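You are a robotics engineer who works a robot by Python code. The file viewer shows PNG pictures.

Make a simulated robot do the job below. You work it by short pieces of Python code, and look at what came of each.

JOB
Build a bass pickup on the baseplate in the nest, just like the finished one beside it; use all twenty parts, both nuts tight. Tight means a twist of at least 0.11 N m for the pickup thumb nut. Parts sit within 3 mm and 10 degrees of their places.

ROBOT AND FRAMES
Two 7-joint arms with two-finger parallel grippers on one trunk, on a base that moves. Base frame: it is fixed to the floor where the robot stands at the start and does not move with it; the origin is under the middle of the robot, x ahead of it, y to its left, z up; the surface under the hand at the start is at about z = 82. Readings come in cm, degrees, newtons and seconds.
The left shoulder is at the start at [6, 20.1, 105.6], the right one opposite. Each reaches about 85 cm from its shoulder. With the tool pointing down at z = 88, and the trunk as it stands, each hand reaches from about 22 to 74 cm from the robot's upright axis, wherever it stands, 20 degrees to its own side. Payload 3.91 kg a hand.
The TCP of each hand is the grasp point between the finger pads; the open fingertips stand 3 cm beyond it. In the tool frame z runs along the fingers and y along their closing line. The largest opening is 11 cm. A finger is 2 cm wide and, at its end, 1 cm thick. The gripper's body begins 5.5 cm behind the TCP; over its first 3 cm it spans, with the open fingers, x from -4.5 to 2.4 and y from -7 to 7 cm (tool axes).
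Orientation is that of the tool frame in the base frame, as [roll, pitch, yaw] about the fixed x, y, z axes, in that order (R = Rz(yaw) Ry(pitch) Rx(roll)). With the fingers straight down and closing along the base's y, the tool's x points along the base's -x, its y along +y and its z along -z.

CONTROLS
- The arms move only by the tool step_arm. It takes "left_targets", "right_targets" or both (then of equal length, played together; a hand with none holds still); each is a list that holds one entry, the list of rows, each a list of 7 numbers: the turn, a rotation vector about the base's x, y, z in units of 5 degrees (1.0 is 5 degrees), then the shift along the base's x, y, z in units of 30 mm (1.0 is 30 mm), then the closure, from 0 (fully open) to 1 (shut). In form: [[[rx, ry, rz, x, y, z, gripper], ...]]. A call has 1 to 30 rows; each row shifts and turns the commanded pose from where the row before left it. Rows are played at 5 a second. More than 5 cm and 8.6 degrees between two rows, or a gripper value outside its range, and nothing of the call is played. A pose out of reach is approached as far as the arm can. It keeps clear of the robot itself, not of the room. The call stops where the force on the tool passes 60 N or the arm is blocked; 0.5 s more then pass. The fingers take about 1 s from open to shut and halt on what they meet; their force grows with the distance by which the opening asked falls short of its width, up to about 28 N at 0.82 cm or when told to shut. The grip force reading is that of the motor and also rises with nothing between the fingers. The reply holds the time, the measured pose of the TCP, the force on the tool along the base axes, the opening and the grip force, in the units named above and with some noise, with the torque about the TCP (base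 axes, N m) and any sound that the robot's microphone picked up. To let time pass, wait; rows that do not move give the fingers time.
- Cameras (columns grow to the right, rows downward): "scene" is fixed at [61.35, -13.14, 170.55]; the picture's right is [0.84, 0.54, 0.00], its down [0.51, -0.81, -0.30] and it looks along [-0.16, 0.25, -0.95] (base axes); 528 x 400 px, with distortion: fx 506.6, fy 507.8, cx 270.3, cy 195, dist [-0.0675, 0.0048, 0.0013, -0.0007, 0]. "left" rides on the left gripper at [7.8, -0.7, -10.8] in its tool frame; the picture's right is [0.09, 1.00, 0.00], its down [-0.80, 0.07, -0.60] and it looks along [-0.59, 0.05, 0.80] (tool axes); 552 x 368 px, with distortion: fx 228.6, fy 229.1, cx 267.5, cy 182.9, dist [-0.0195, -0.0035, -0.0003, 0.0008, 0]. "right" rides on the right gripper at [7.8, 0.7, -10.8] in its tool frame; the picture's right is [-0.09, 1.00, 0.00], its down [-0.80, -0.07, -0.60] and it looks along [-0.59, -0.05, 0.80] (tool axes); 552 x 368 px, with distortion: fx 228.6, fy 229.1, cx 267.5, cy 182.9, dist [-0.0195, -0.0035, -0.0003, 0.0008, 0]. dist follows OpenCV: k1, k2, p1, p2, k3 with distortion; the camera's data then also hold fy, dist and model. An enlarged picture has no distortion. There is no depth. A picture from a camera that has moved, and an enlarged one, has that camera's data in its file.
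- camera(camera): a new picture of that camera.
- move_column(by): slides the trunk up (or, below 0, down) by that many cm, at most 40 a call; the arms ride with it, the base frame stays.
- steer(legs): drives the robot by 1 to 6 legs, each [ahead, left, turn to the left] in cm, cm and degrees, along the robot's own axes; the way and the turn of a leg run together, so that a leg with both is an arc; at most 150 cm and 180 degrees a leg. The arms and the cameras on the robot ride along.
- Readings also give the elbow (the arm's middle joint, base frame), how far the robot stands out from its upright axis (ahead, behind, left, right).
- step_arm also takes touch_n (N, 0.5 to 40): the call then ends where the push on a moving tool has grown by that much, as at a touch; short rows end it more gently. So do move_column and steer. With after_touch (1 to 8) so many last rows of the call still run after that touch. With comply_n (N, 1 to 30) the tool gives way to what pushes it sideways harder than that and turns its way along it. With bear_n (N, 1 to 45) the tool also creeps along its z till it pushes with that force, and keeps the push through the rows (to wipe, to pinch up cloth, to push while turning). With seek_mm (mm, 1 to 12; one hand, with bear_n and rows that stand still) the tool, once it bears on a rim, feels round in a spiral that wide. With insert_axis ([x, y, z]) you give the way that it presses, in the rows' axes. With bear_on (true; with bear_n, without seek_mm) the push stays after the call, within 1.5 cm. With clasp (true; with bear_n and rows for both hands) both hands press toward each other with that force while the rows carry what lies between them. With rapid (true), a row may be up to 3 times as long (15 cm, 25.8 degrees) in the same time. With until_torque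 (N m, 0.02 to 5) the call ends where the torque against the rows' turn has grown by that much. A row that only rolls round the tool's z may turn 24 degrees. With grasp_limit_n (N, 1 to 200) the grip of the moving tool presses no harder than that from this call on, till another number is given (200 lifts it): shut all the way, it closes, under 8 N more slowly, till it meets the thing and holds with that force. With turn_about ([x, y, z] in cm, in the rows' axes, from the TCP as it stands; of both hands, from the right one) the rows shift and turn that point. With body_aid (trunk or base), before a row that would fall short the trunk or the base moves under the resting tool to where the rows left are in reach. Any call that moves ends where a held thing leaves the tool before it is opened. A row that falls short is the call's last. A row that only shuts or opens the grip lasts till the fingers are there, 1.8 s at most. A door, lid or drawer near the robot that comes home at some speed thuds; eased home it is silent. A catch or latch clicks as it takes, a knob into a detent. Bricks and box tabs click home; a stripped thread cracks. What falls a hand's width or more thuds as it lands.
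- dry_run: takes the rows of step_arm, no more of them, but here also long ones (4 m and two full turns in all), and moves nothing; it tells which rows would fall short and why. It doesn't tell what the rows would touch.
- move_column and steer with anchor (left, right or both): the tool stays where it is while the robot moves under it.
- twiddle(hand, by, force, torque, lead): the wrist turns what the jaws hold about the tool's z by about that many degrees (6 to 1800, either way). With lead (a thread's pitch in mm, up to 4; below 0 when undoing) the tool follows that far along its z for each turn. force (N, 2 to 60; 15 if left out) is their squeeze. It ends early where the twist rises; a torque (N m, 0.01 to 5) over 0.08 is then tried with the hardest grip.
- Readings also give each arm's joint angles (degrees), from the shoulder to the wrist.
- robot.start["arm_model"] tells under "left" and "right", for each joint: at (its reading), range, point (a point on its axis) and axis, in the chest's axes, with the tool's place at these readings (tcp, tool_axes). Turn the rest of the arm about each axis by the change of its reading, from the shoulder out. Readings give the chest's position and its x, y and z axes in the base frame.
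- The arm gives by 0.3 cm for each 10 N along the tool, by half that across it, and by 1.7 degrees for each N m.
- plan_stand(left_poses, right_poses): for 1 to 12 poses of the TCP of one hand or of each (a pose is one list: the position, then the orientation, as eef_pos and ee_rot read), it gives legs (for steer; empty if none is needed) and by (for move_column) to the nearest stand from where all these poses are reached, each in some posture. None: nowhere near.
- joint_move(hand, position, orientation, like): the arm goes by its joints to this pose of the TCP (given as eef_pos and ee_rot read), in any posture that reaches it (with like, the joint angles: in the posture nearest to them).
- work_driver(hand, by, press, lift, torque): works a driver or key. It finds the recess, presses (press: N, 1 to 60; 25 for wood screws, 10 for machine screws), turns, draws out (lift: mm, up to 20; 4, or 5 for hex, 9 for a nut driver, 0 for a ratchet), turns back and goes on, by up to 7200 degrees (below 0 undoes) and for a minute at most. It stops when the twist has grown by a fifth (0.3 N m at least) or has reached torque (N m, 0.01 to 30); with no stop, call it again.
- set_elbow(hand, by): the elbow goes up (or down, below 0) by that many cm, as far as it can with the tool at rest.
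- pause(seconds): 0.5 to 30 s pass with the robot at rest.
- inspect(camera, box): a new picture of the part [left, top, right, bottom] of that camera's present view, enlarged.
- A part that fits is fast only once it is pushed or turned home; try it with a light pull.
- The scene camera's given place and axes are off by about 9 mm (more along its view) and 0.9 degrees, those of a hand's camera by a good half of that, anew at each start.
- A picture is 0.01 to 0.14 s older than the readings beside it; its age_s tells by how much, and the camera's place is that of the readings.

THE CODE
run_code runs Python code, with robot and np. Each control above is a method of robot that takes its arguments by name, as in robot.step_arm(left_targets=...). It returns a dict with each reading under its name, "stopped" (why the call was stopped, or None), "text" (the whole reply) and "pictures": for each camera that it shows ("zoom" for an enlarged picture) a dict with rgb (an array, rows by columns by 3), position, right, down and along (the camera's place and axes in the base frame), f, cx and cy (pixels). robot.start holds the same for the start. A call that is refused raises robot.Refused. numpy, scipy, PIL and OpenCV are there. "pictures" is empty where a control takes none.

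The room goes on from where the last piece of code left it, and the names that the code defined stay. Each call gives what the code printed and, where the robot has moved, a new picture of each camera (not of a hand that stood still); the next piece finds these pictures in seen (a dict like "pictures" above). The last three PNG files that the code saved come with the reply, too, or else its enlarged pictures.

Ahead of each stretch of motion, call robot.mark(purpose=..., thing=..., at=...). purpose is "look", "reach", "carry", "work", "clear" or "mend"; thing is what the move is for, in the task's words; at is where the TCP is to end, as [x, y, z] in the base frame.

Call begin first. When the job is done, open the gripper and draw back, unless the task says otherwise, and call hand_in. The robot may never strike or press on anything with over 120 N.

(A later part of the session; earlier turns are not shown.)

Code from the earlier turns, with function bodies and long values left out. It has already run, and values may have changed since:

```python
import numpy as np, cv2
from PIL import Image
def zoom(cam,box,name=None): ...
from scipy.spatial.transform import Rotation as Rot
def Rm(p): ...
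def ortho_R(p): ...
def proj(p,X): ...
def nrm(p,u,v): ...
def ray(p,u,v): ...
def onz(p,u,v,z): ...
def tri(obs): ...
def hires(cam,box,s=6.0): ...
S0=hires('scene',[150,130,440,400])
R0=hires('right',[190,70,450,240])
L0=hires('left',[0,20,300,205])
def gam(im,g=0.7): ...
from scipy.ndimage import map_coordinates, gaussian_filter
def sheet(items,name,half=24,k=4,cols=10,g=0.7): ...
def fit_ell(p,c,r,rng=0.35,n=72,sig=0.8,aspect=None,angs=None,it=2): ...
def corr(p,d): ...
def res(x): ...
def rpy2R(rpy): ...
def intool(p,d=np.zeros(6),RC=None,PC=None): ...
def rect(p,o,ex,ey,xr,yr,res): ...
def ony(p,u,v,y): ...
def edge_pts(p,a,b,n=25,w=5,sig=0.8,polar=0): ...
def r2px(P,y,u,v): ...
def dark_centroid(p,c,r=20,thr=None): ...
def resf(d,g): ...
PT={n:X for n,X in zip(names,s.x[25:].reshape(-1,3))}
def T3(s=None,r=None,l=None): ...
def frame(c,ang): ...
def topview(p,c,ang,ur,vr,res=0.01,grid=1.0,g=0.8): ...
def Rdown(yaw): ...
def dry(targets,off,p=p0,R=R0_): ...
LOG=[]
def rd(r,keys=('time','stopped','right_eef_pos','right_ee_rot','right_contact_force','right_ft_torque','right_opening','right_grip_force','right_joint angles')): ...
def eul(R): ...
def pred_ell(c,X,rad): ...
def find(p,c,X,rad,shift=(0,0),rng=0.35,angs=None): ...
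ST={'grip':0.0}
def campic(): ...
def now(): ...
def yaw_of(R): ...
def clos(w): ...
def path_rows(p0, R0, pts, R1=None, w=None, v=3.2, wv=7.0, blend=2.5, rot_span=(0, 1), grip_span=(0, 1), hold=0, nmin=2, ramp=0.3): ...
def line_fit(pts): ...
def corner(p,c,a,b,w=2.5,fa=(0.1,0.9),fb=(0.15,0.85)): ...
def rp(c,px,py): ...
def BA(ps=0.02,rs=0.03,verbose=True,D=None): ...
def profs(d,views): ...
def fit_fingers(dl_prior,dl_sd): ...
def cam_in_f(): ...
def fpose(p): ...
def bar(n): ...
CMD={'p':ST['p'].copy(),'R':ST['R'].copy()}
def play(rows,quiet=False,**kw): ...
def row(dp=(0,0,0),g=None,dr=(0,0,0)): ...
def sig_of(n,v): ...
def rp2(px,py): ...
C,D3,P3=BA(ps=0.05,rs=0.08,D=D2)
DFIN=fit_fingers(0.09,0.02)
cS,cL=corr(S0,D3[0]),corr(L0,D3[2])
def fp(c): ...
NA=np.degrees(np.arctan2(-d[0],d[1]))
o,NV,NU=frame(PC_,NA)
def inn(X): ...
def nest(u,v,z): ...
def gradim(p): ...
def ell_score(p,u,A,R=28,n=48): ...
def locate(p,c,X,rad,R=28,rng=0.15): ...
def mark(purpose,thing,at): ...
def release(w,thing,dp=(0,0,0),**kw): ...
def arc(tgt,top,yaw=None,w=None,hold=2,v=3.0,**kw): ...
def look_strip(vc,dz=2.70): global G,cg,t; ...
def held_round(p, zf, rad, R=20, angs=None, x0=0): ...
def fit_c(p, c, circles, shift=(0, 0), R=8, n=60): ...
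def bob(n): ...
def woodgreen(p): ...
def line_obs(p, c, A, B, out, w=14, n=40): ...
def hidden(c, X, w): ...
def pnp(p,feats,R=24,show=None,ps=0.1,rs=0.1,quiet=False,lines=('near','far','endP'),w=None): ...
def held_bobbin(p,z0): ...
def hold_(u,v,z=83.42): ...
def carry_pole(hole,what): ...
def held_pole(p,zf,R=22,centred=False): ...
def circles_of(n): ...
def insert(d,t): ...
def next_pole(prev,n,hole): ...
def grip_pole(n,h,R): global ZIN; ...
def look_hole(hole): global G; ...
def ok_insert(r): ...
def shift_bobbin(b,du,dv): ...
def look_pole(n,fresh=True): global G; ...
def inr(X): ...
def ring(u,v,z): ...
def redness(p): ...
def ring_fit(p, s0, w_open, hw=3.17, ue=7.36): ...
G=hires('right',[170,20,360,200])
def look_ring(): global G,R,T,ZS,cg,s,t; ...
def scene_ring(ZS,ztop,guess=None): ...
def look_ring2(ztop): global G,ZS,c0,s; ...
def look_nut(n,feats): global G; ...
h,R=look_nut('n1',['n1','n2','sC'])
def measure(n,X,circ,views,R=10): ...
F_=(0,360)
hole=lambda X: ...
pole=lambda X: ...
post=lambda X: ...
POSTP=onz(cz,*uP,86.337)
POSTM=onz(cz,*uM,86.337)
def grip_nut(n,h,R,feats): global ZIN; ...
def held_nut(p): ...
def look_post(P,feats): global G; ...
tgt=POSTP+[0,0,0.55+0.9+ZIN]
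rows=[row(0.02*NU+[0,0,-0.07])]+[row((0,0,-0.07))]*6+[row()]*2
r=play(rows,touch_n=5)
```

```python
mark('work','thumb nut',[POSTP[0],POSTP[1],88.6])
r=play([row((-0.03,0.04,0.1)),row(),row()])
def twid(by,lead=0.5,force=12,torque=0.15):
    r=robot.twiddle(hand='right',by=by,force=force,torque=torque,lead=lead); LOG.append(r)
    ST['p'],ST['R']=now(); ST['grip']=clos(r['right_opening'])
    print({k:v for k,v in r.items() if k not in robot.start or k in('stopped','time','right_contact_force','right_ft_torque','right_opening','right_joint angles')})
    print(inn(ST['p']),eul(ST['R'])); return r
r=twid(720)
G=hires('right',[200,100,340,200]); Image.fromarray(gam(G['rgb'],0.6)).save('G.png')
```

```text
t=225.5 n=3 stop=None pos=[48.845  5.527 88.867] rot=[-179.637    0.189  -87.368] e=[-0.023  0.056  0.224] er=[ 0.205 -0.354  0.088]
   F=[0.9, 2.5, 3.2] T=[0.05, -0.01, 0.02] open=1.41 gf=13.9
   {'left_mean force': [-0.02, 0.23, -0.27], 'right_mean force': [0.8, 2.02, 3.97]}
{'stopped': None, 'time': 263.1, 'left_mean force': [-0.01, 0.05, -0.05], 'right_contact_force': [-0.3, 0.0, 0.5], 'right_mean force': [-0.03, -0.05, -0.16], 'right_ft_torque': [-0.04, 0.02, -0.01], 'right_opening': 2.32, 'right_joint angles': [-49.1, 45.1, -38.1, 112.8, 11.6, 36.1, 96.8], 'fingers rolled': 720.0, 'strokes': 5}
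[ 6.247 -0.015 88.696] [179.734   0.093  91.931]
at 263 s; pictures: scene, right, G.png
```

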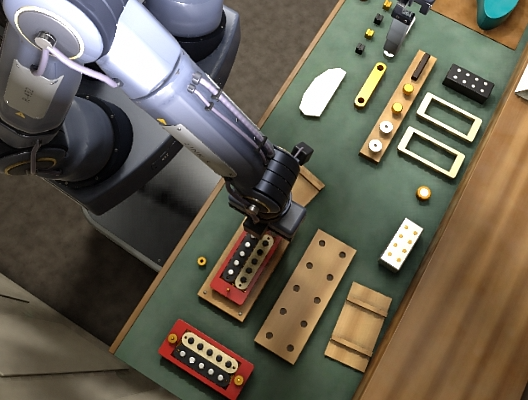

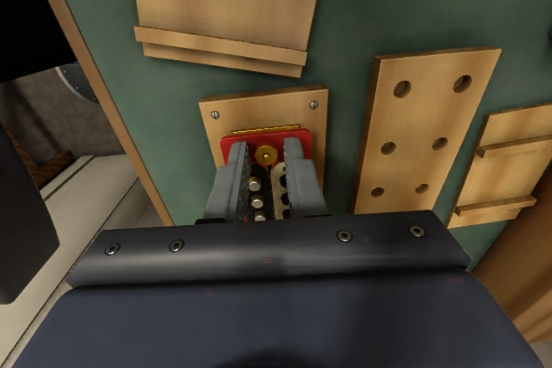

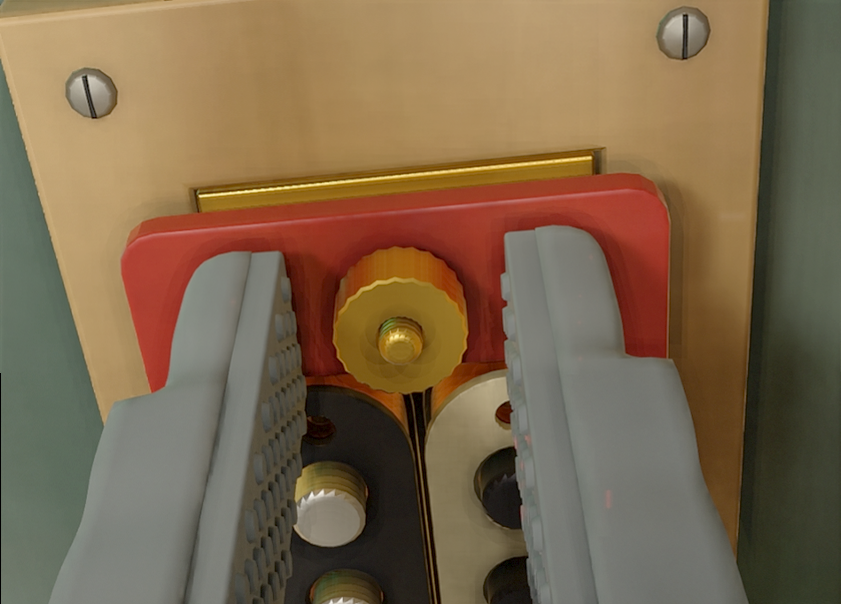

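```python
GB=hires('right',[180,75,350,215]); cb_=pnp(GB,['sA','sB'],lines=('near','far')); t,R=fp(cb_); print(inn(t),eul(R))
def uz(p,c,X,circ,R=14):
    # height of a feature whose xy is known
    u=proj(c,X)+fit_c(p,c,circ(X),R=R); o,d=ray(c,*u); s=((X-o)[:2]@d[:2])/(d[:2]@d[:2]); return inn(o+s*d)
print('post',uz(GB,cb_,POSTP,post)); print('nut',uz(GB,cb_,np.r_[POSTP[:2],86.1],lambda X:[(X,.72,F_)]))
print('pole',uz(GB,cb_,nest(3.57,-1.16,85.91),pole))
Image.fromarray(topview(cb_,nest(0,0,83.48),NA,(3,9.6),(-4,4),0.008,g=0.6,grid=0.5)).save('t1.png')
```

```text
pnp [-0.02 -0.05  0.06  0.01 -0.01 -0.01] {'sA': (1.3, 0.8), 'sB': (1.3, -1.2)} {'near': (11, -0.0, 0.2), 'far': (10, 0.2, 0.3)}
[ 6.259 -0.034 88.615] [179.747   0.079  91.935]
post [ 6.264 -0.023 86.423]
nut [ 6.261  0.005 86.144]
pole [ 3.577 -1.196 85.944]
at 263 s; pictures: t1.png
```

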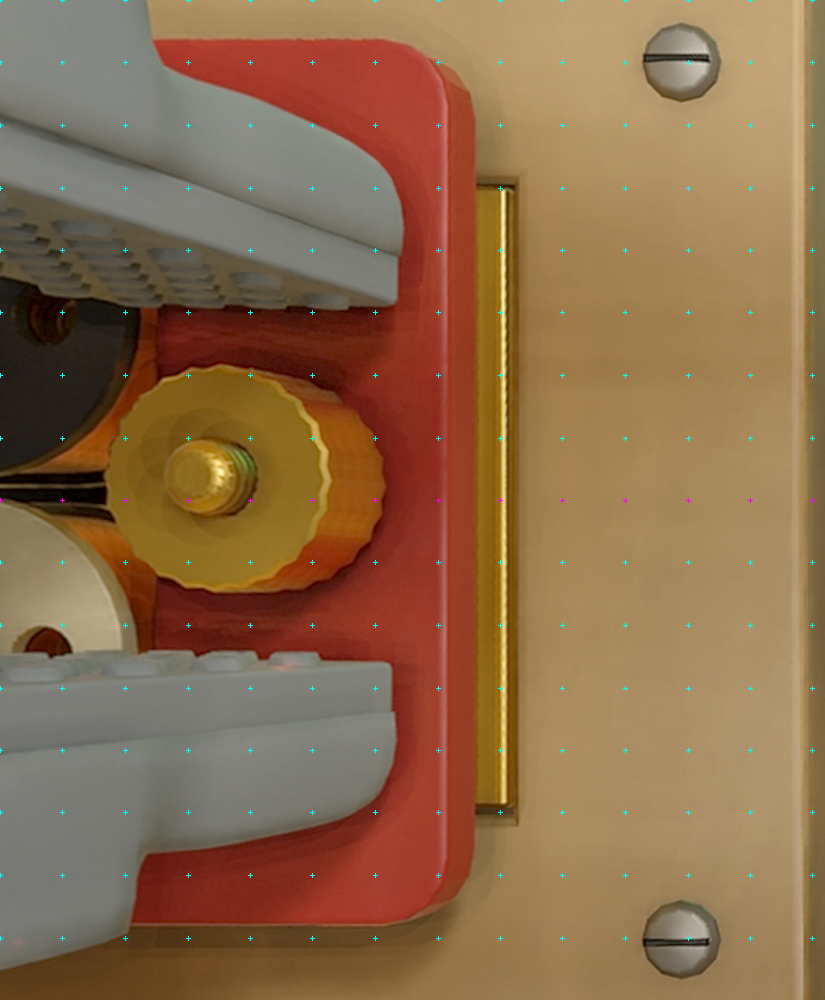

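```python
r=twid(900,lead=0.3)
print(r['text'][-500:])
G=hires('right',[200,100,340,200]); Image.fromarray(gam(G['rgb'],0.6)).save('G.png')
```

```text
{'stopped': None, 'time': 318.7, 'left_mean force': [-0.35, 0.21, -0.16], 'right_contact_force': [0.4, 0.1, 0.1], 'right_mean force': [-0.1, 0.28, 0.07], 'right_ft_torque': [0.0, 0.0, 0.02], 'right_opening': 2.32, 'right_joint angles': [-51.2, 46.5, -40.8, 112.8, 14.8, 36.3, 94.3], 'fingers rolled': 900.0, 'strokes': 7}
[ 6.39   0.042 88.503] [179.616   0.663  91.824]
, 0.1, 0.1]
right_mean force: [-0.1, 0.28, 0.07]
right_ft_torque: [0.0, 0.0, 0.02]
right_opening: 2.32
right_grip_force: 0.0
right_joint angles: [-51.2, 46.5, -40.8, 112.8, 14.8, 36.3, 94.3]
right_elbow: [30.12, 3.94, 134.04]
trunk travel left (down, up): [-50.0, 9.0]
robot x, y, heading: [8.95, 14.1, 0.2]
stands out: [49.0, 28.7, 36.6, 29.8]
chest position: [8.68, 14.08, 105.55]
chest axes: [[1.0, 0.0025, -0.0017], [-0.0025, 1.0, -0.0006], [0.0017, 0.0006, 1.0]]
fingers rolled: 900.0
strokes: 7
at 319 s; pictures: scene, G.png
```

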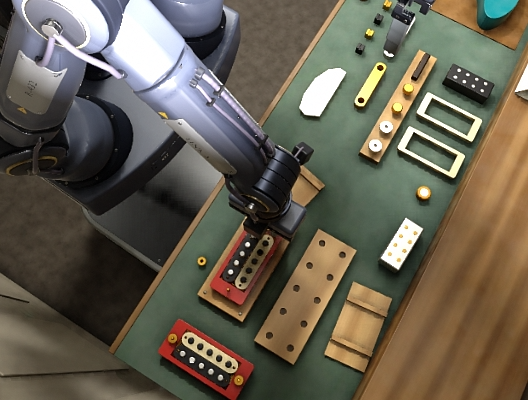

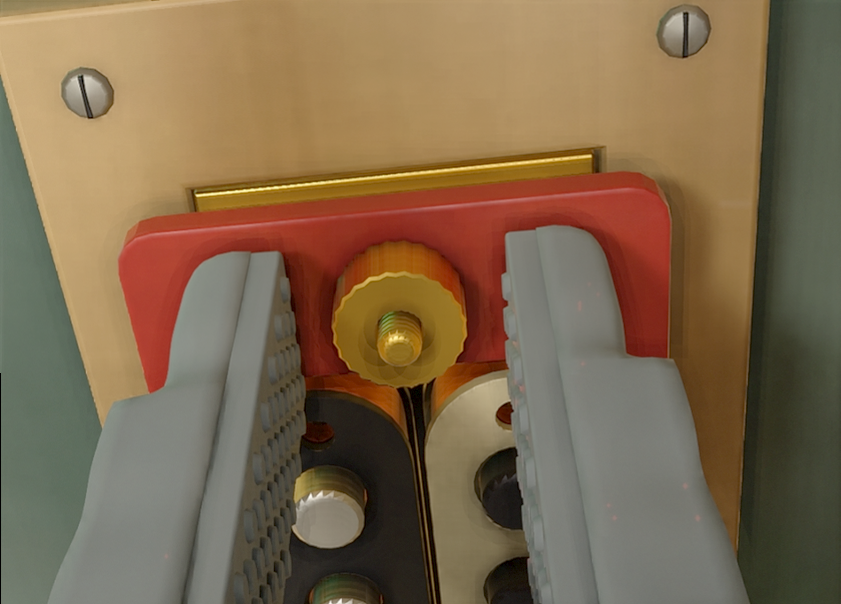

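```python
cb_=pnp(G,['sA','sB'],lines=('near','far')); t,R=fp(cb_); print(inn(t),eul(R))
print('post',uz(G,cb_,POSTP,post)); print('nut',uz(G,cb_,np.r_[POSTP[:2],86.0],lambda X:[(X,.72,F_)]))
r=twid(540,lead=0.1)
G=hires('right',[200,100,340,200]); Image.fromarray(gam(G['rgb'],0.6)).save('G.png')
```

```text
pnp [-0.06  0.11  0.07 -0.02 -0.02 -0.02] {'sA': (1.2, 1.4), 'sB': (1.0, -0.8)} {'near': (8, 0.1, 0.2), 'far': (10, 0.2, 0.1)}
[ 6.261 -0.031 88.515] [179.643   0.684  91.825]
post [ 6.264 -0.022 86.389]
nut [ 6.262 -0.006 85.956]
{'stopped': None, 'time': 355.3, 'left_mean force': [-0.03, 0.18, -0.07], 'right_contact_force': [0.0, 0.0, 0.5], 'right_mean force': [-0.11, 0.04, -0.16], 'right_ft_torque': [0.03, 0.02, 0.02], 'right_opening': 2.32, 'right_joint angles': [-51.7, 46.8, -41.4, 112.3, 15.3, 37.4, 94.2], 'fingers rolled': 540.0, 'strokes': 5}
[ 6.294  0.017 88.775] [-179.823    0.85    91.774]
at 355 s; pictures: scene, G.png
```

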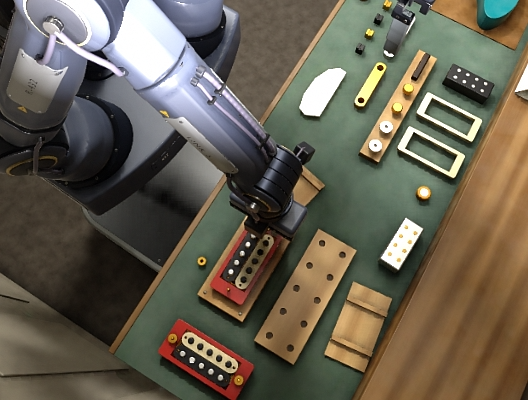

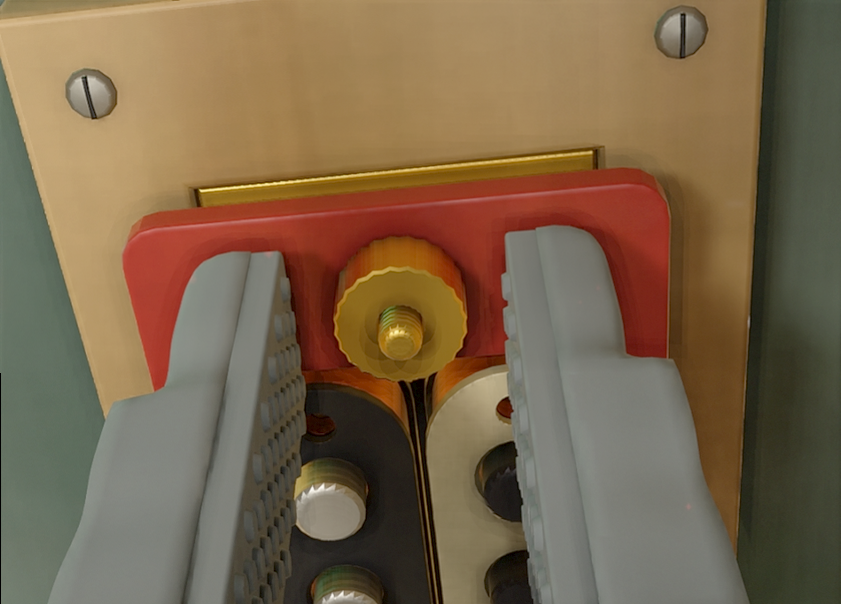

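```python
cb_=pnp(G,['sA','sB'],lines=('near','far')); t,R=fp(cb_); print(inn(t),eul(R))
print('post',uz(G,cb_,POSTP,post)); print('nut',uz(G,cb_,np.r_[POSTP[:2],85.95],lambda X:[(X,.72,F_)])); print('pole',uz(G,cb_,nest(3.57,-1.16,85.91),pole))
Image.fromarray(topview(cb_,nest(0,0,85.13),NA,(4.2,8),(-1.6,1.6),0.005,g=0.6,grid=0.25)).save('t1.png')
# model: post top and nut top from the start views
cL=corr(L0,D3[2]); cR0=C['R0']
for nm_,X0_ in (('near',onz(cS,142,1239,85.1)),('far',onz(cS,536,1490,85.1))):
    vs=[(S0,cS),(R0,cR0),(L0,cL)]
    measure('model post '+nm_,X0_,post,vs,R=7); measure('model nut '+nm_,X0_-[0,0,.4],lambda X:[(X,.73,F_)],vs,R=7)
print(LOG[-1]['text'][:200])
```

```text
pnp [-0.   -0.08  0.05  0.02 -0.01  0.01] {'sA': (1.0, -0.4)} {'near': (8, -0.0, 0.0), 'far': (5, -0.0, 0.4)}
[ 6.332  0.019 88.684] [-179.824    0.833   91.761]
post [ 6.262  0.005 86.327]
nut [ 6.259  0.027 85.884]
pole [ 3.575 -1.186 85.883]
model post near [-17.47   -3.797  84.98 ] [0.035, 0.032, 0.065]
model nut near [-17.503  -3.791  84.784] [0.005, 0.009, 0.012]
model post far [-17.441   8.782  85.045] [0.01, 0.031, 0.035]
model nut far [-17.501   8.796  84.759] [0.003, 0.013, 0.011]
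time: 355.3
left_eef_pos: [52.96, 35.83, 113.98]
left_ee_rot: [180.0, -0.1, -179.8]
left_contact_force: [-1.3, -0.3, 0.5]
left_mean force: [-0.03, 0.18, -0.07]
left_ft_torque: [-0.05, 0.0, 0.01]
left_
at 355 s; pictures: t1.png
```

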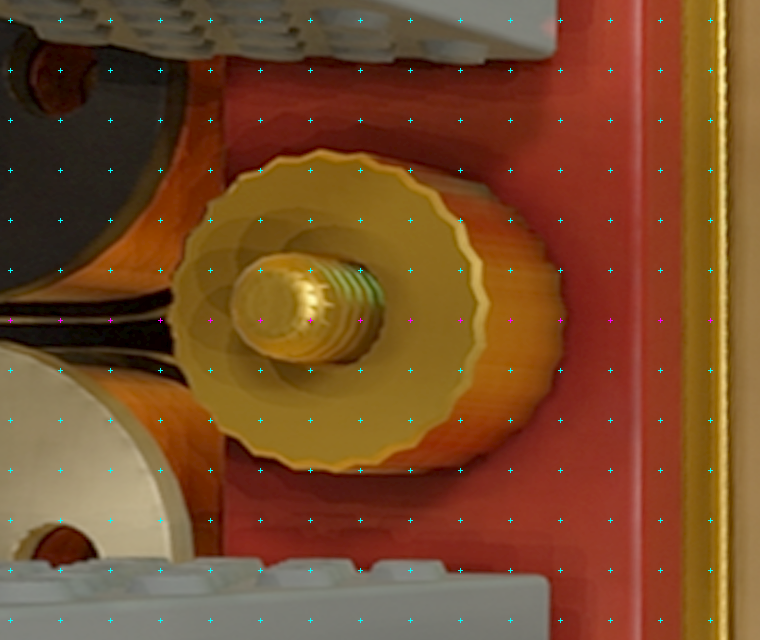

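```python
CMD['p'],CMD['R']=t.copy(),R.copy()
h=R.T@(np.r_[POSTP[:2],85.89]-t); print(h)
rv=np.degrees(Rot.from_matrix(Rdown(yaw_of(R))@R.T).as_rotvec())
dp=np.r_[POSTP[:2]+[0.0,0.0],88.5]-t; dp[:2]=dp[:2]*0.8
mark('work','thumb nut',[POSTP[0],POSTP[1],88.5])
r=play([row(dp,dr=rv*0.8),row(),row()]+[row(g=1)]*2,grasp_limit_n=200)
rows=[row(dr=(0,0,-1.5))]*28
r=play(rows,until_torque=0.15); print(r['right_joint angles'])
```

```text
[-0.033  0.029  2.795]
t=356.8 n=5 stop=None pos=[48.887  5.599 88.374] rot=[179.847   0.582  91.844] e=[-0.048  0.071 -0.126] er=[-0.41  -0.201  0.084]
   F=[-1.0, -0.1, 0.4] T=[0.06, 0.02, 0.05] open=1.41 gf=27.4
   {'left_mean force': [-0.15, 0.06, -0.06], 'right_mean force': [-0.44, 0.0, 0.0]}
t=363.5 n=28 stop=None pos=[48.873  5.64  88.54 ] rot=[179.695   0.492  49.976] e=[-0.061  0.112  0.04 ] er=[-0.468 -0.051  0.217]
   F=[0.1, 0.5, 0.0] T=[0.02, 0.0, 0.15] open=1.38 gf=28.1
[-57.7, 51.8, -50.6, 112.4, 28.9, 39.8, 124.1]
at 364 s; pictures: scene, right
```

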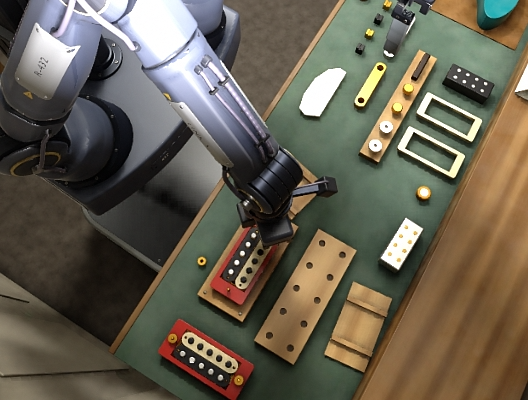

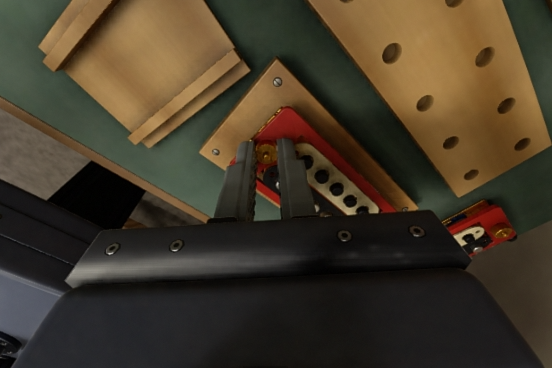

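```python
def twist(n=4):
    T=[];F=[]
    for i in range(n):
        q=robot.pause(seconds=0.5); T.append(q['right_ft_torque']); F.append(q['right_mean force'])
    LOG.append(q); T=np.array(T); print('Tz',T[:,2],T.mean(0),'F',np.mean(F,0)); return T[:,2].mean()
tz=twist(4)
print('free-air Tz',np.mean([q['right_ft_torque'][2] for q in LOG[:60]]),np.std([q['right_ft_torque'][2] for q in LOG[:60]]))
G=hires('right',[215,110,330,200]); Image.fromarray(gam(G['rgb'],0.55)).save('G.png')
```

```text
Tz [0.09 0.03 0.08 0.06] [-0.003  0.003  0.065] F [-0.177 -0.19   0.037]
free-air Tz 0.0010000000000000002 0.02180978373727412
at 366 s; pictures: scene, G.png
```

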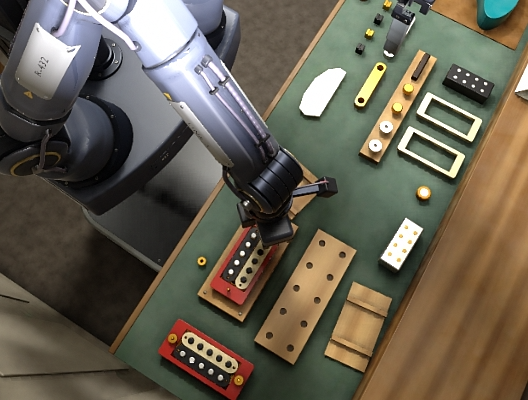

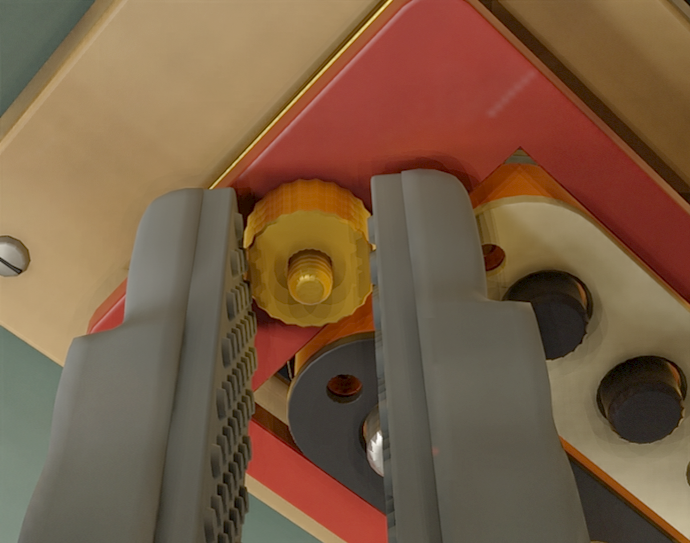

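```python
def knurl(p,zf=None,c=None):
    q=intool(p,DFIN); zf=2.6 if zf is None else zf; X=np.array([0,0,zf]); u=proj(q,X)+fit_c(p,q,[(X,.72,F_)],R=14); X=onz(q,*u,zf)
    im=gaussian_filter(np.sqrt(p['rgb'].astype(np.float32)+4),(0.7,0.7,0)); th=np.radians(np.arange(125,235,0.5)); rr=np.arange(0.62,0.85,0.002)
    P=proj(q,X+rr[None,:,None]*np.stack([np.cos(th),np.sin(th),0*th],1)[:,None]).astype(np.float32)
    S=cv2.remap(im,P[...,0],P[...,1],cv2.INTER_CUBIC); g=np.linalg.norm(np.gradient(gaussian_filter(S,(1,3,0)),axis=1),axis=-1); e=rr[g.argmax(1)]
    e=e-gaussian_filter(e,25); e=np.clip(e,-.03,.03); best=max(range(16,33),key=lambda n:abs((e*np.exp(1j*n*th)).sum()))
    z=(e*np.exp(1j*24*th)).mean(); return best,round(float(np.degrees(np.angle(z))/24%15),1),round(float(abs(z)),4)
print(knurl(G)); ims=[G]
for i in range(2):
    r=play([row(dr=(0,0,-1.5))]*4,until_torque=0.16)
    G=hires('right',[222,120,314,181]); ims.append(G); print(knurl(G))
    if r['stopped']: break
sheet([(p,proj(intool(p,DFIN),[0,0,2.6])) for p in ims],'sh.png',half=85,k=3,cols=len(ims),g=0.55)
```

```text
(23, 10.0, 0.0045)
t=367.6 n=4 stop=None pos=[48.944  5.579 88.39 ] rot=[179.831   0.409  43.966] e=[ 0.009  0.051 -0.11 ] er=[-0.315  0.033  0.206]
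   F=[-1.0, -0.7, 1.7] T=[0.02, 0.01, 0.1] open=1.36 gf=27.8
(23, 7.6, 0.0054)
t=368.6 n=4 stop=None pos=[48.989  5.66  88.489] rot=[179.989  -0.055  37.789] e=[ 0.054  0.132 -0.011] er=[ 0.099 -0.203  0.028]
   F=[-0.2, -0.7, 2.1] T=[0.03, 0.02, 0.1] open=1.37 gf=28.1
(23, 2.1, 0.0041)
at 369 s; pictures: scene, right, sh.png
```

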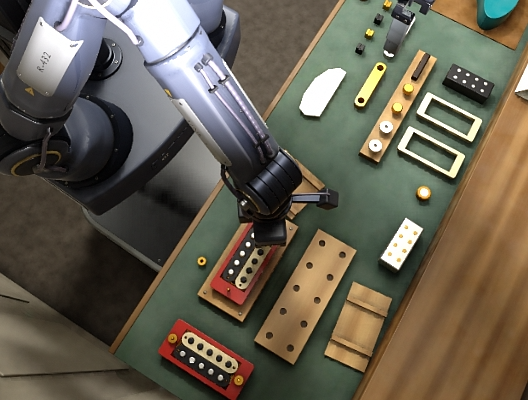

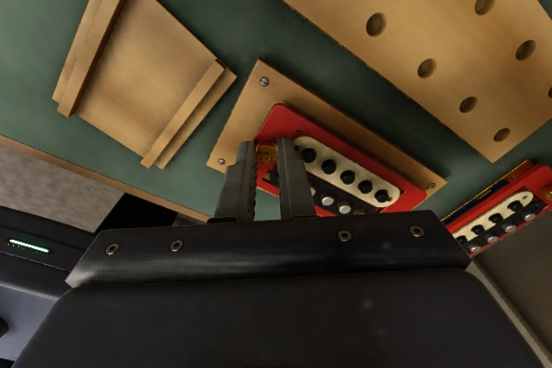

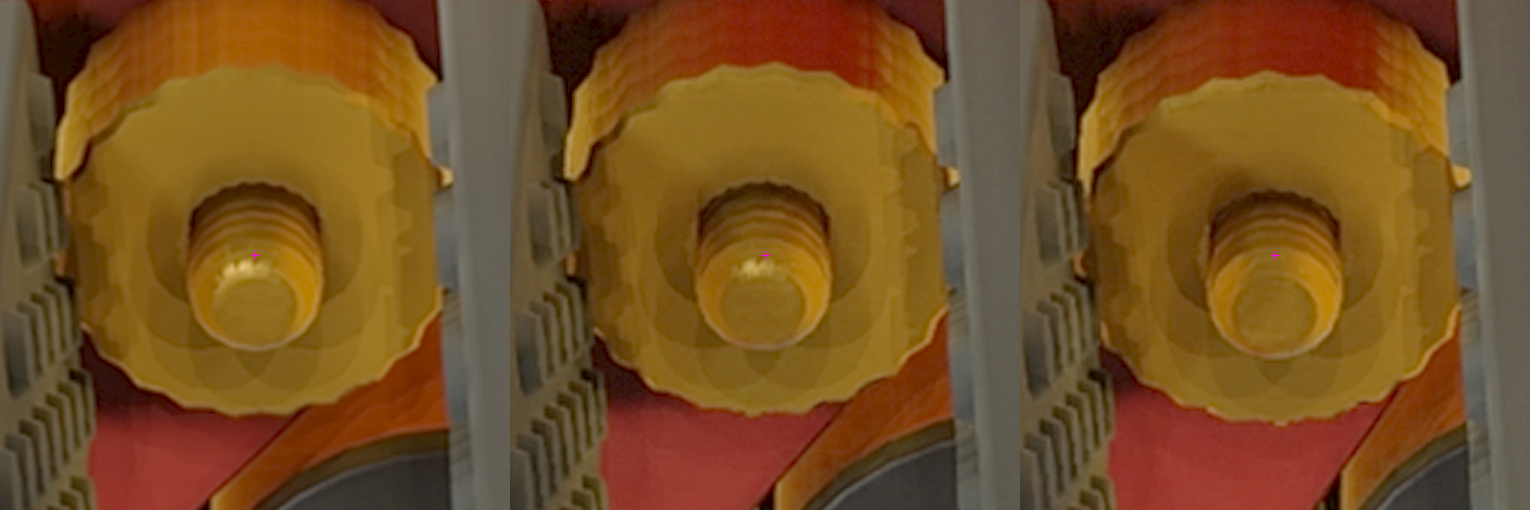

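```python
b=twist(3); k0=knurl(G); y0=yaw_of(ST['R'])
r=play([row(dr=(0,0,-6))]*4,until_torque=round(max(0.155-b,0.06),3)); print(r['right_joint angles'],r['text'][-300:])
G=hires('right',[222,120,314,181]); print(k0,knurl(G),yaw_of(ST['R'])-y0)
Image.fromarray(gam(G['rgb'],0.55)).save('G.png')
```

```text
Tz [0.05 0.04 0.02] [0.023 0.023 0.037] F [ 0.233 -0.267  1.853]
t=372.1 n=4 stop=None pos=[48.957  5.63  88.51 ] rot=[179.702   0.346  13.723] e=[0.022 0.102 0.01 ] er=[-0.367  0.095 -0.036]
   F=[0.1, -0.4, 0.3] T=[0.0, 0.02, 0.05] open=1.37 gf=27.9
[-62.2, 57.2, -58.3, 112.3, 39.7, 43.9, 151.6]  joints allow a turn about the tool's z of: [40.0, -360.0]
trunk travel left (down, up): [-50.0, 9.0]
robot x, y, heading: [8.95, 14.1, 0.2]
stands out: [50.5, 28.7, 36.6, 29.6]
chest position: [8.69, 14.09, 105.54]
chest axes: [[1.0, 0.0025, -0.0018], [-0.0025, 1.0, -0.0007], [0.0018, 0.0007, 1.0]]
(23, 2.1, 0.0041) (24, 9.2, 0.0054) -24.06574029709943
at 372 s; pictures: scene, right, G.png
```

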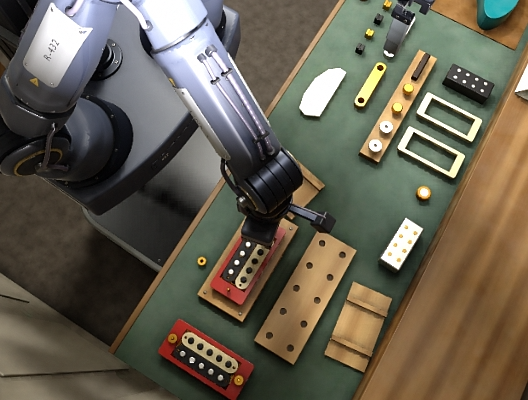

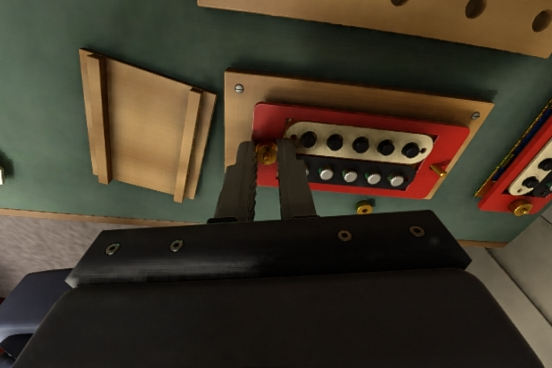

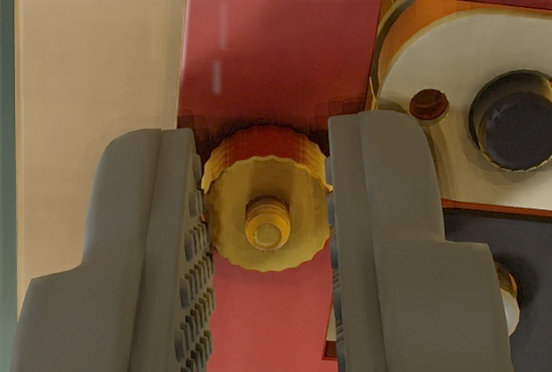

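```python
def toolx(yaw): return np.array([np.cos(np.radians(yaw)),np.sin(np.radians(yaw)),0])
mark('work','thumb nut',np.r_[POSTP[:2],88.27]+0.55*toolx(110))
r=play([row(g=clos(2.1))],quiet=True)
Y0=NA+90+18; yaw=yaw_of(CMD['R']); n=12; dy=(Y0-yaw)/n; off=0.55*toolx(Y0)
rows=[row((0,0,0.05) if i<2 else off/4 if i>=n-4 else (0,0,0),dr=(0,0,dy)) for i in range(n)]+[row((0,0,-0.1))]*2+[row()]*3
r=play(rows,touch_n=6)
G=hires('right',[170,75,360,200]); cb_=pnp(G,['sA','sB'],lines=('near','far')); t,R=fp(cb_); print(inn(t),eul(R),'nut in fingers',R.T@(np.r_[POSTP[:2],85.89]-t))
Image.fromarray(gam(cv2.resize(G['rgb'],None,fx=0.75,fy=0.75,interpolation=cv2.INTER_AREA),0.55)).save('G.png')
```

```text
t=376.4 n=17 stop=None pos=[48.783  6.155 88.322] rot=[179.802   0.276 110.355] e=[ 0.041  0.112 -0.078] er=[-0.021 -0.256 -0.188]
   F=[-0.7, 0.0, -1.2] T=[0.01, -0.01, -0.01] open=2.07 gf=0.0
   {'left_mean force': [0.02, 0.19, -0.16], 'right_mean force': [0.35, 0.05, -0.27]}
pnp [-0.09  0.14  0.01 -0.02 -0.02 -0.02] {'sA': (1.2, 1.7), 'sB': (1.7, -0.3)} {'near': (21, 0.0, 0.2), 'far': (10, 0.3, 0.3)}
[ 6.763 -0.153 88.4  ] [179.832   0.289 110.362] nut in fingers [-0.527  0.02   2.513]
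at 376 s; pictures: scene, right, G.png
```

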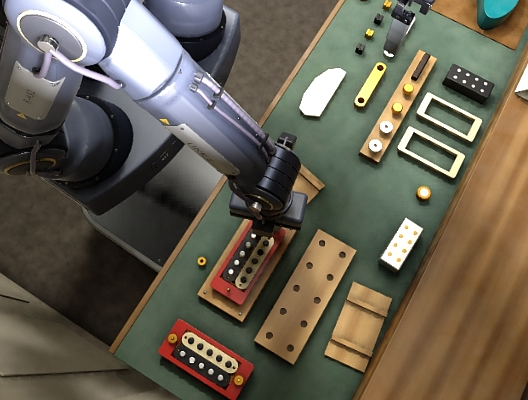

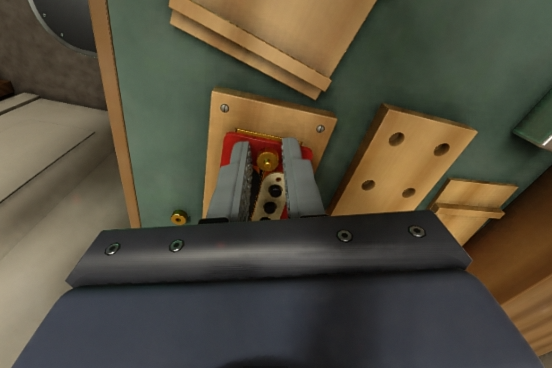

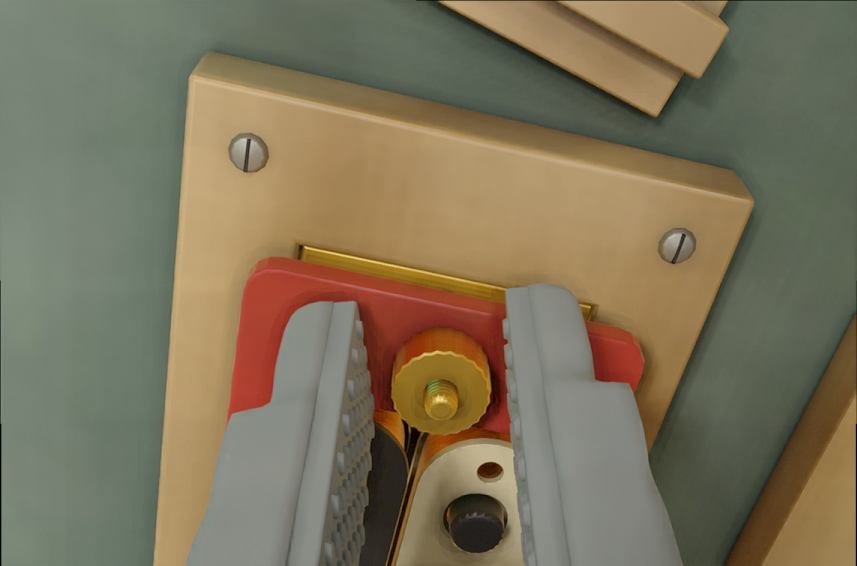

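```python
def knurl2(p,X):
    q=intool(p,DFIN); X=np.array(X,float); u=proj(q,X)+fit_c(p,q,[(X,.72,F_)],R=14); X=onz(q,*u,X[2])
    im=gaussian_filter(np.sqrt(p['rgb'].astype(np.float32)+4),(0.7,0.7,0)); th=np.radians(np.r_[np.arange(130,230,0.5),np.arange(-50,50,0.5)]); rr=np.arange(0.64,0.82,0.002)
    P=proj(q,X+rr[None,:,None]*np.stack([np.cos(th),np.sin(th),0*th],1)[:,None]).astype(np.float32)
    S=cv2.remap(im,P[...,0],P[...,1],cv2.INTER_CUBIC); g=np.linalg.norm(np.gradient(gaussian_filter(S,(1,3,0)),axis=1),axis=-1); e=rr[g.argmax(1)]
    e=np.clip(e-gaussian_filter(e,20),-.02,.02); z=(e*np.exp(1j*24*th)).reshape(2,-1).mean(1); return (np.degrees(np.angle(z))/24%15).round(1),np.abs(z).round(4),X.round(2)
r=play([row((0,0,-0.17)),row(),row()]+[row(g=1)]*2,grasp_limit_n=200)
G=hires('right',[222,130,314,191]); ims=[G]; print(knurl2(G,[-.53,0,2.34])); y0=yaw_of(ST['R'])
def turn_nut(deg,step,off,lim):
    n=int(round(deg/step)); a=CMD['R']@np.array([off,0,0]); P=CMD['p']+a
    r=play([row(dr=(0,0,-step))]*n,until_torque=lim,turn_about=[float(x) for x in a])
    if not r['stopped']: CMD['p']=P-CMD['R']@np.array([off,0,0])
    return r
r=turn_nut(18,3,-0.53,0.14)
G=hires('right',[222,130,314,191]); ims.append(G); print(knurl2(G,[-.53,0,2.34]),yaw_of(ST['R'])-y0)
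sheet([(p,proj(intool(p,DFIN),[-.53,0,2.34])) for p in ims],'sh.png',half=100,k=2,cols=len(ims),g=0.55)
```

```text
t=377.9 n=5 stop=None pos=[48.581  6.05  88.168] rot=[179.948   0.309 110.367] e=[-0.161  0.007 -0.062] er=[-0.103 -0.131 -0.177]
   F=[-0.2, 0.5, 0.3] T=[-0.01, -0.04, -0.02] open=1.37 gf=28.5
   {'left_mean force': [-0.09, 0.11, -0.19], 'right_mean force': [-0.35, 0.13, -0.1]}
(array([0.4, 1.7]), array([0.005, 0.006]), array([-0.53, -0.01,  2.34]))
t=379.8 n=6 stop=None pos=[48.972  6.115 88.247] rot=[179.899   0.084  92.859] e=[0.23  0.072 0.017] er=[ 0.089 -0.132  0.315]
   F=[0.0, 0.3, -0.2] T=[0.01, 0.03, 0.12] open=1.37 gf=27.6
(array([12.7,  0.8]), array([0.005, 0.004]), array([-0.56, -0.02,  2.34])) -17.507827842731572
at 380 s; pictures: scene, right, sh.png
```

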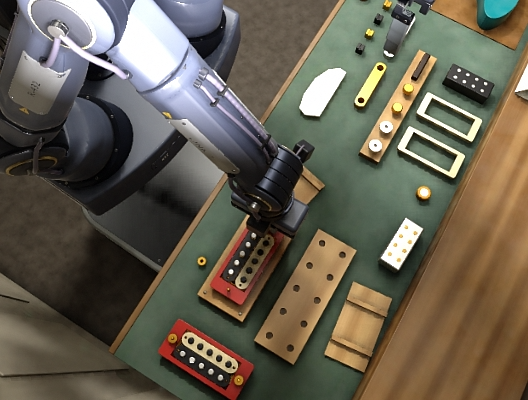

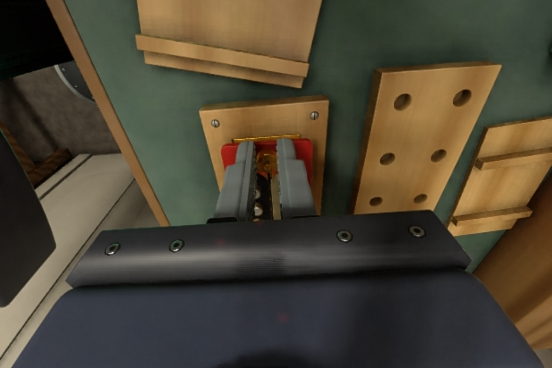

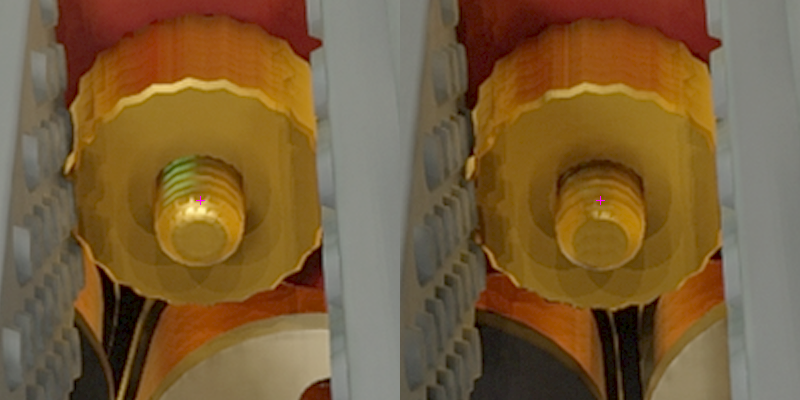

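```python
Ts=[]
for i in range(3):
    y0=yaw_of(ST['R']); r=turn_nut(5,1.25,-0.55,0.2); Ts.append(r['right_ft_torque'][2])
    G=hires('right',[222,130,314,191]); print(knurl2(G,[-.55,0,2.34]),yaw_of(ST['R'])-y0)
print(Ts)
Image.fromarray(gam(G['rgb'],0.55)).save('G.png')
```

```text
t=380.9 n=4 stop=None pos=[48.964  6.115 88.229] rot=[179.685   0.119  87.775] e=[ 0.059  0.039 -0.001] er=[ 0.034 -0.352  0.232]
   F=[0.1, 0.8, 2.2] T=[-0.02, 0.09, 0.15] open=1.37 gf=27.8
(array([8.2, 7.7]), array([0.005, 0.003]), array([-0.56, -0.02,  2.34])) -5.083406113581518
t=381.8 n=4 stop=None pos=[48.995  6.137 88.19 ] rot=[179.803   0.334  82.908] e=[ 0.043  0.06  -0.04 ] er=[-0.195 -0.209  0.365]
   F=[0.8, 0.1, 0.4] T=[0.03, -0.06, 0.08] open=1.39 gf=27.5
(array([3.2, 4.1]), array([0.004, 0.006]), array([-0.55, -0.02,  2.34])) -4.867137911836053
t=382.9 n=4 stop=None pos=[48.971  6.125 88.165] rot=[179.859   0.146  77.907] e=[-0.029  0.053 -0.065] er=[-0.018 -0.177  0.363]
   F=[0.4, -0.4, 2.4] T=[0.01, 0.0, 0.05] open=1.39 gf=27.6
(array([12.8,  1.9]), array([0.005, 0.007]), array([-0.51, -0.03,  2.34])) -5.001392971399255
[0.15, 0.08, 0.05]
at 383 s; pictures: scene, right, G.png
```

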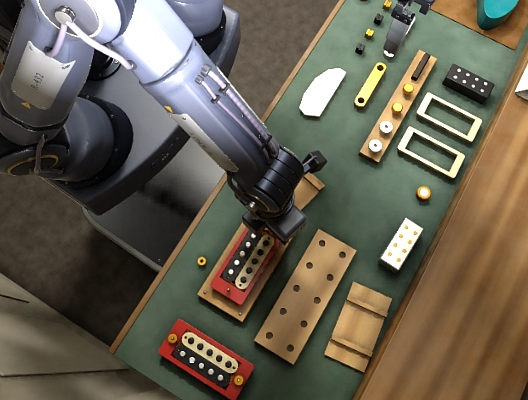

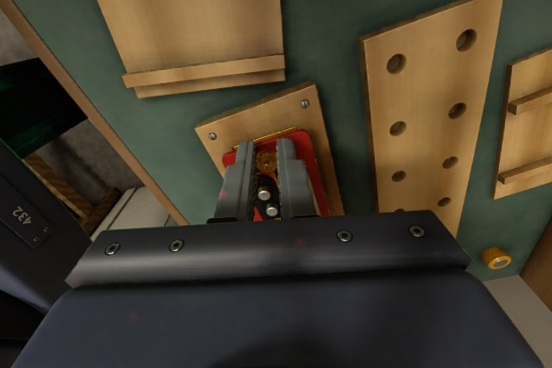

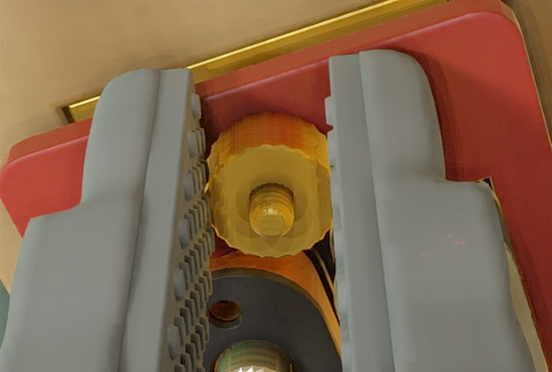

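```python
r=release(2.1,'thumb nut')
tgt=PT['n2']+[0,0,2.62]; mark('reach','second thumb nut',tgt)
rows=arc(tgt,90.4,NA+180,w=2.5,blend=1.5,v=2.6,hold=3,wv=8,rot_span=(0.1,0.92),ramp=0.2); print(len(rows),robot.dry_run(right_targets=[rows])['text'])
r=play(rows); print(r['right_joint angles'])
G=hires('right',[160,90,400,225]); cg=pnp(G,['n2','sC','sA'],lines=()); t,R=fp(cg); h=R.T@(PT['n2']-t); print('nut in fingers',h,'tcp-cmd',t-CMD['p'],eul(R))
Image.fromarray(gam(cv2.resize(G['rgb'],None,fx=0.6,fy=0.6,interpolation=cv2.INTER_AREA),0.6)).save('G.png')
ZS=hires('scene',[205,215,300,305]); Image.fromarray(ZS['rgb']).save('z1.png')
```

```text
t=383.9 n=1 stop=None pos=[49.031  6.084 88.152] rot=[179.875   0.416  77.476] e=[-0.016  0.02  -0.078] er=[-0.278 -0.102 -0.067]
   F=[-0.2, -0.3, 0.2] T=[0.01, -0.03, -0.01] open=2.09 gf=0.1
   {'left_mean force': [0.22, -0.1, -0.15], 'right_mean force': [-0.03, 0.0, 0.26]}
23 every row is in reach
t=388.6 n=23 stop=None pos=[42.386 -5.454 85.543] rot=[ 179.569    0.01  -177.559] e=[-0.011 -0.157  0.008] er=[ 0.431  0.009 -0.103]
   F=[0.2, 0.9, 0.1] T=[-0.01, 0.05, 0.0] open=2.49 gf=0.0
   {'left_mean force': [0.19, -0.07, 0.44], 'right_mean force': [0.0, 0.14, 0.34]}
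[-23.5, 32.3, -25.8, 129.8, -17.0, 21.9, 14.7]
pnp [ 0.1   0.01  0.   -0.    0.02  0.  ] {'n2': (0.1, 0.0)} {}
nut in fingers [0.004 0.033 2.635] tcp-cmd [ 0.006 -0.053  0.015] [ 179.553    0.015 -177.55 ]
at 389 s; pictures: scene, right, G.png, z1.png
```

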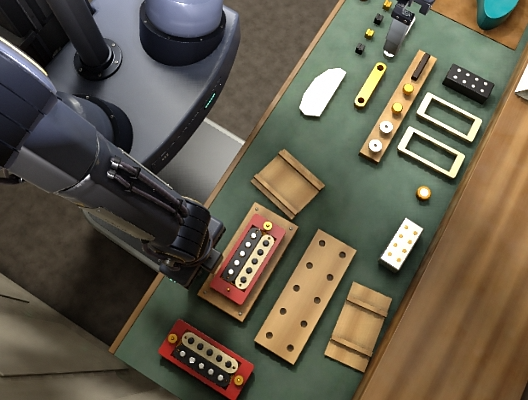

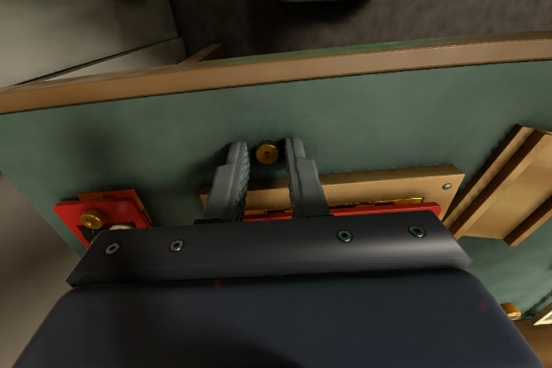

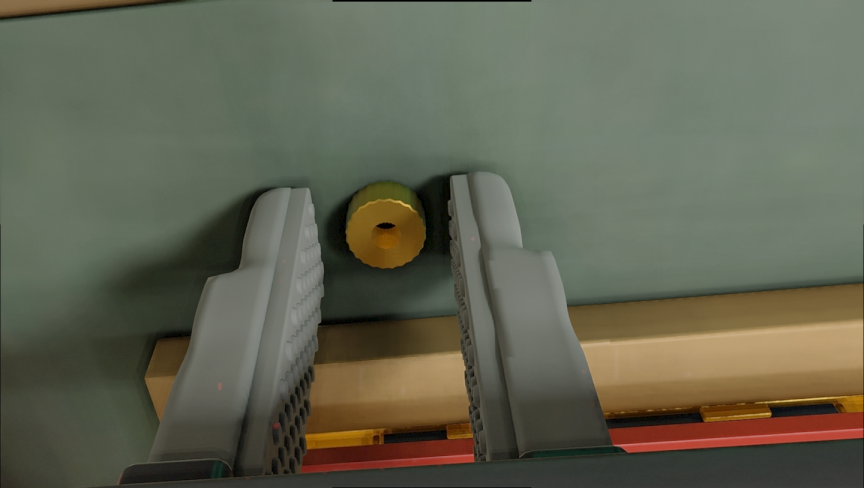

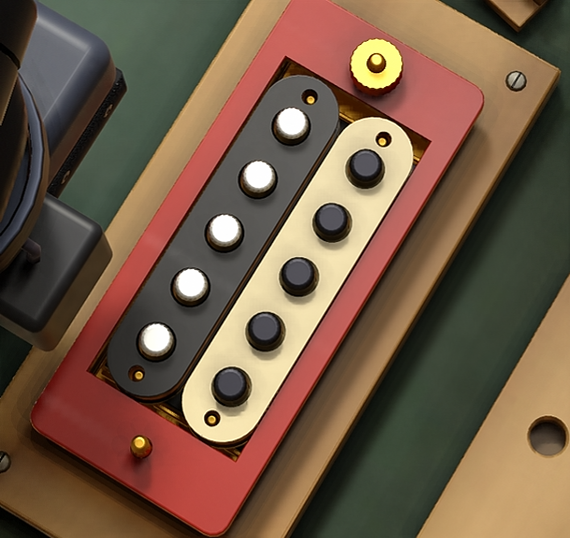

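```python
cz=corr(ZS,D3[0]); uM=proj(cz,PT['postM'])+fit_c(ZS,cz,post(PT['postM']),R=5); PM2=onz(cz,*uM,86.337)
print(inn(PM2),inn(POSTM),inn(POSTP), ZIN)
G=hires('right',[170,40,400,200]); Image.fromarray(gam(G['rgb'],0.6)).save('G.png')
Image.fromarray(gam(ZS['rgb'],0.7)).save('ZS.png')
```

```text
[-6.258 -0.034 86.337] [-6.309  0.014 86.337] [ 6.258  0.038 86.337] 2.5460454560259604
at 389 s; pictures: G.png, ZS.png
```

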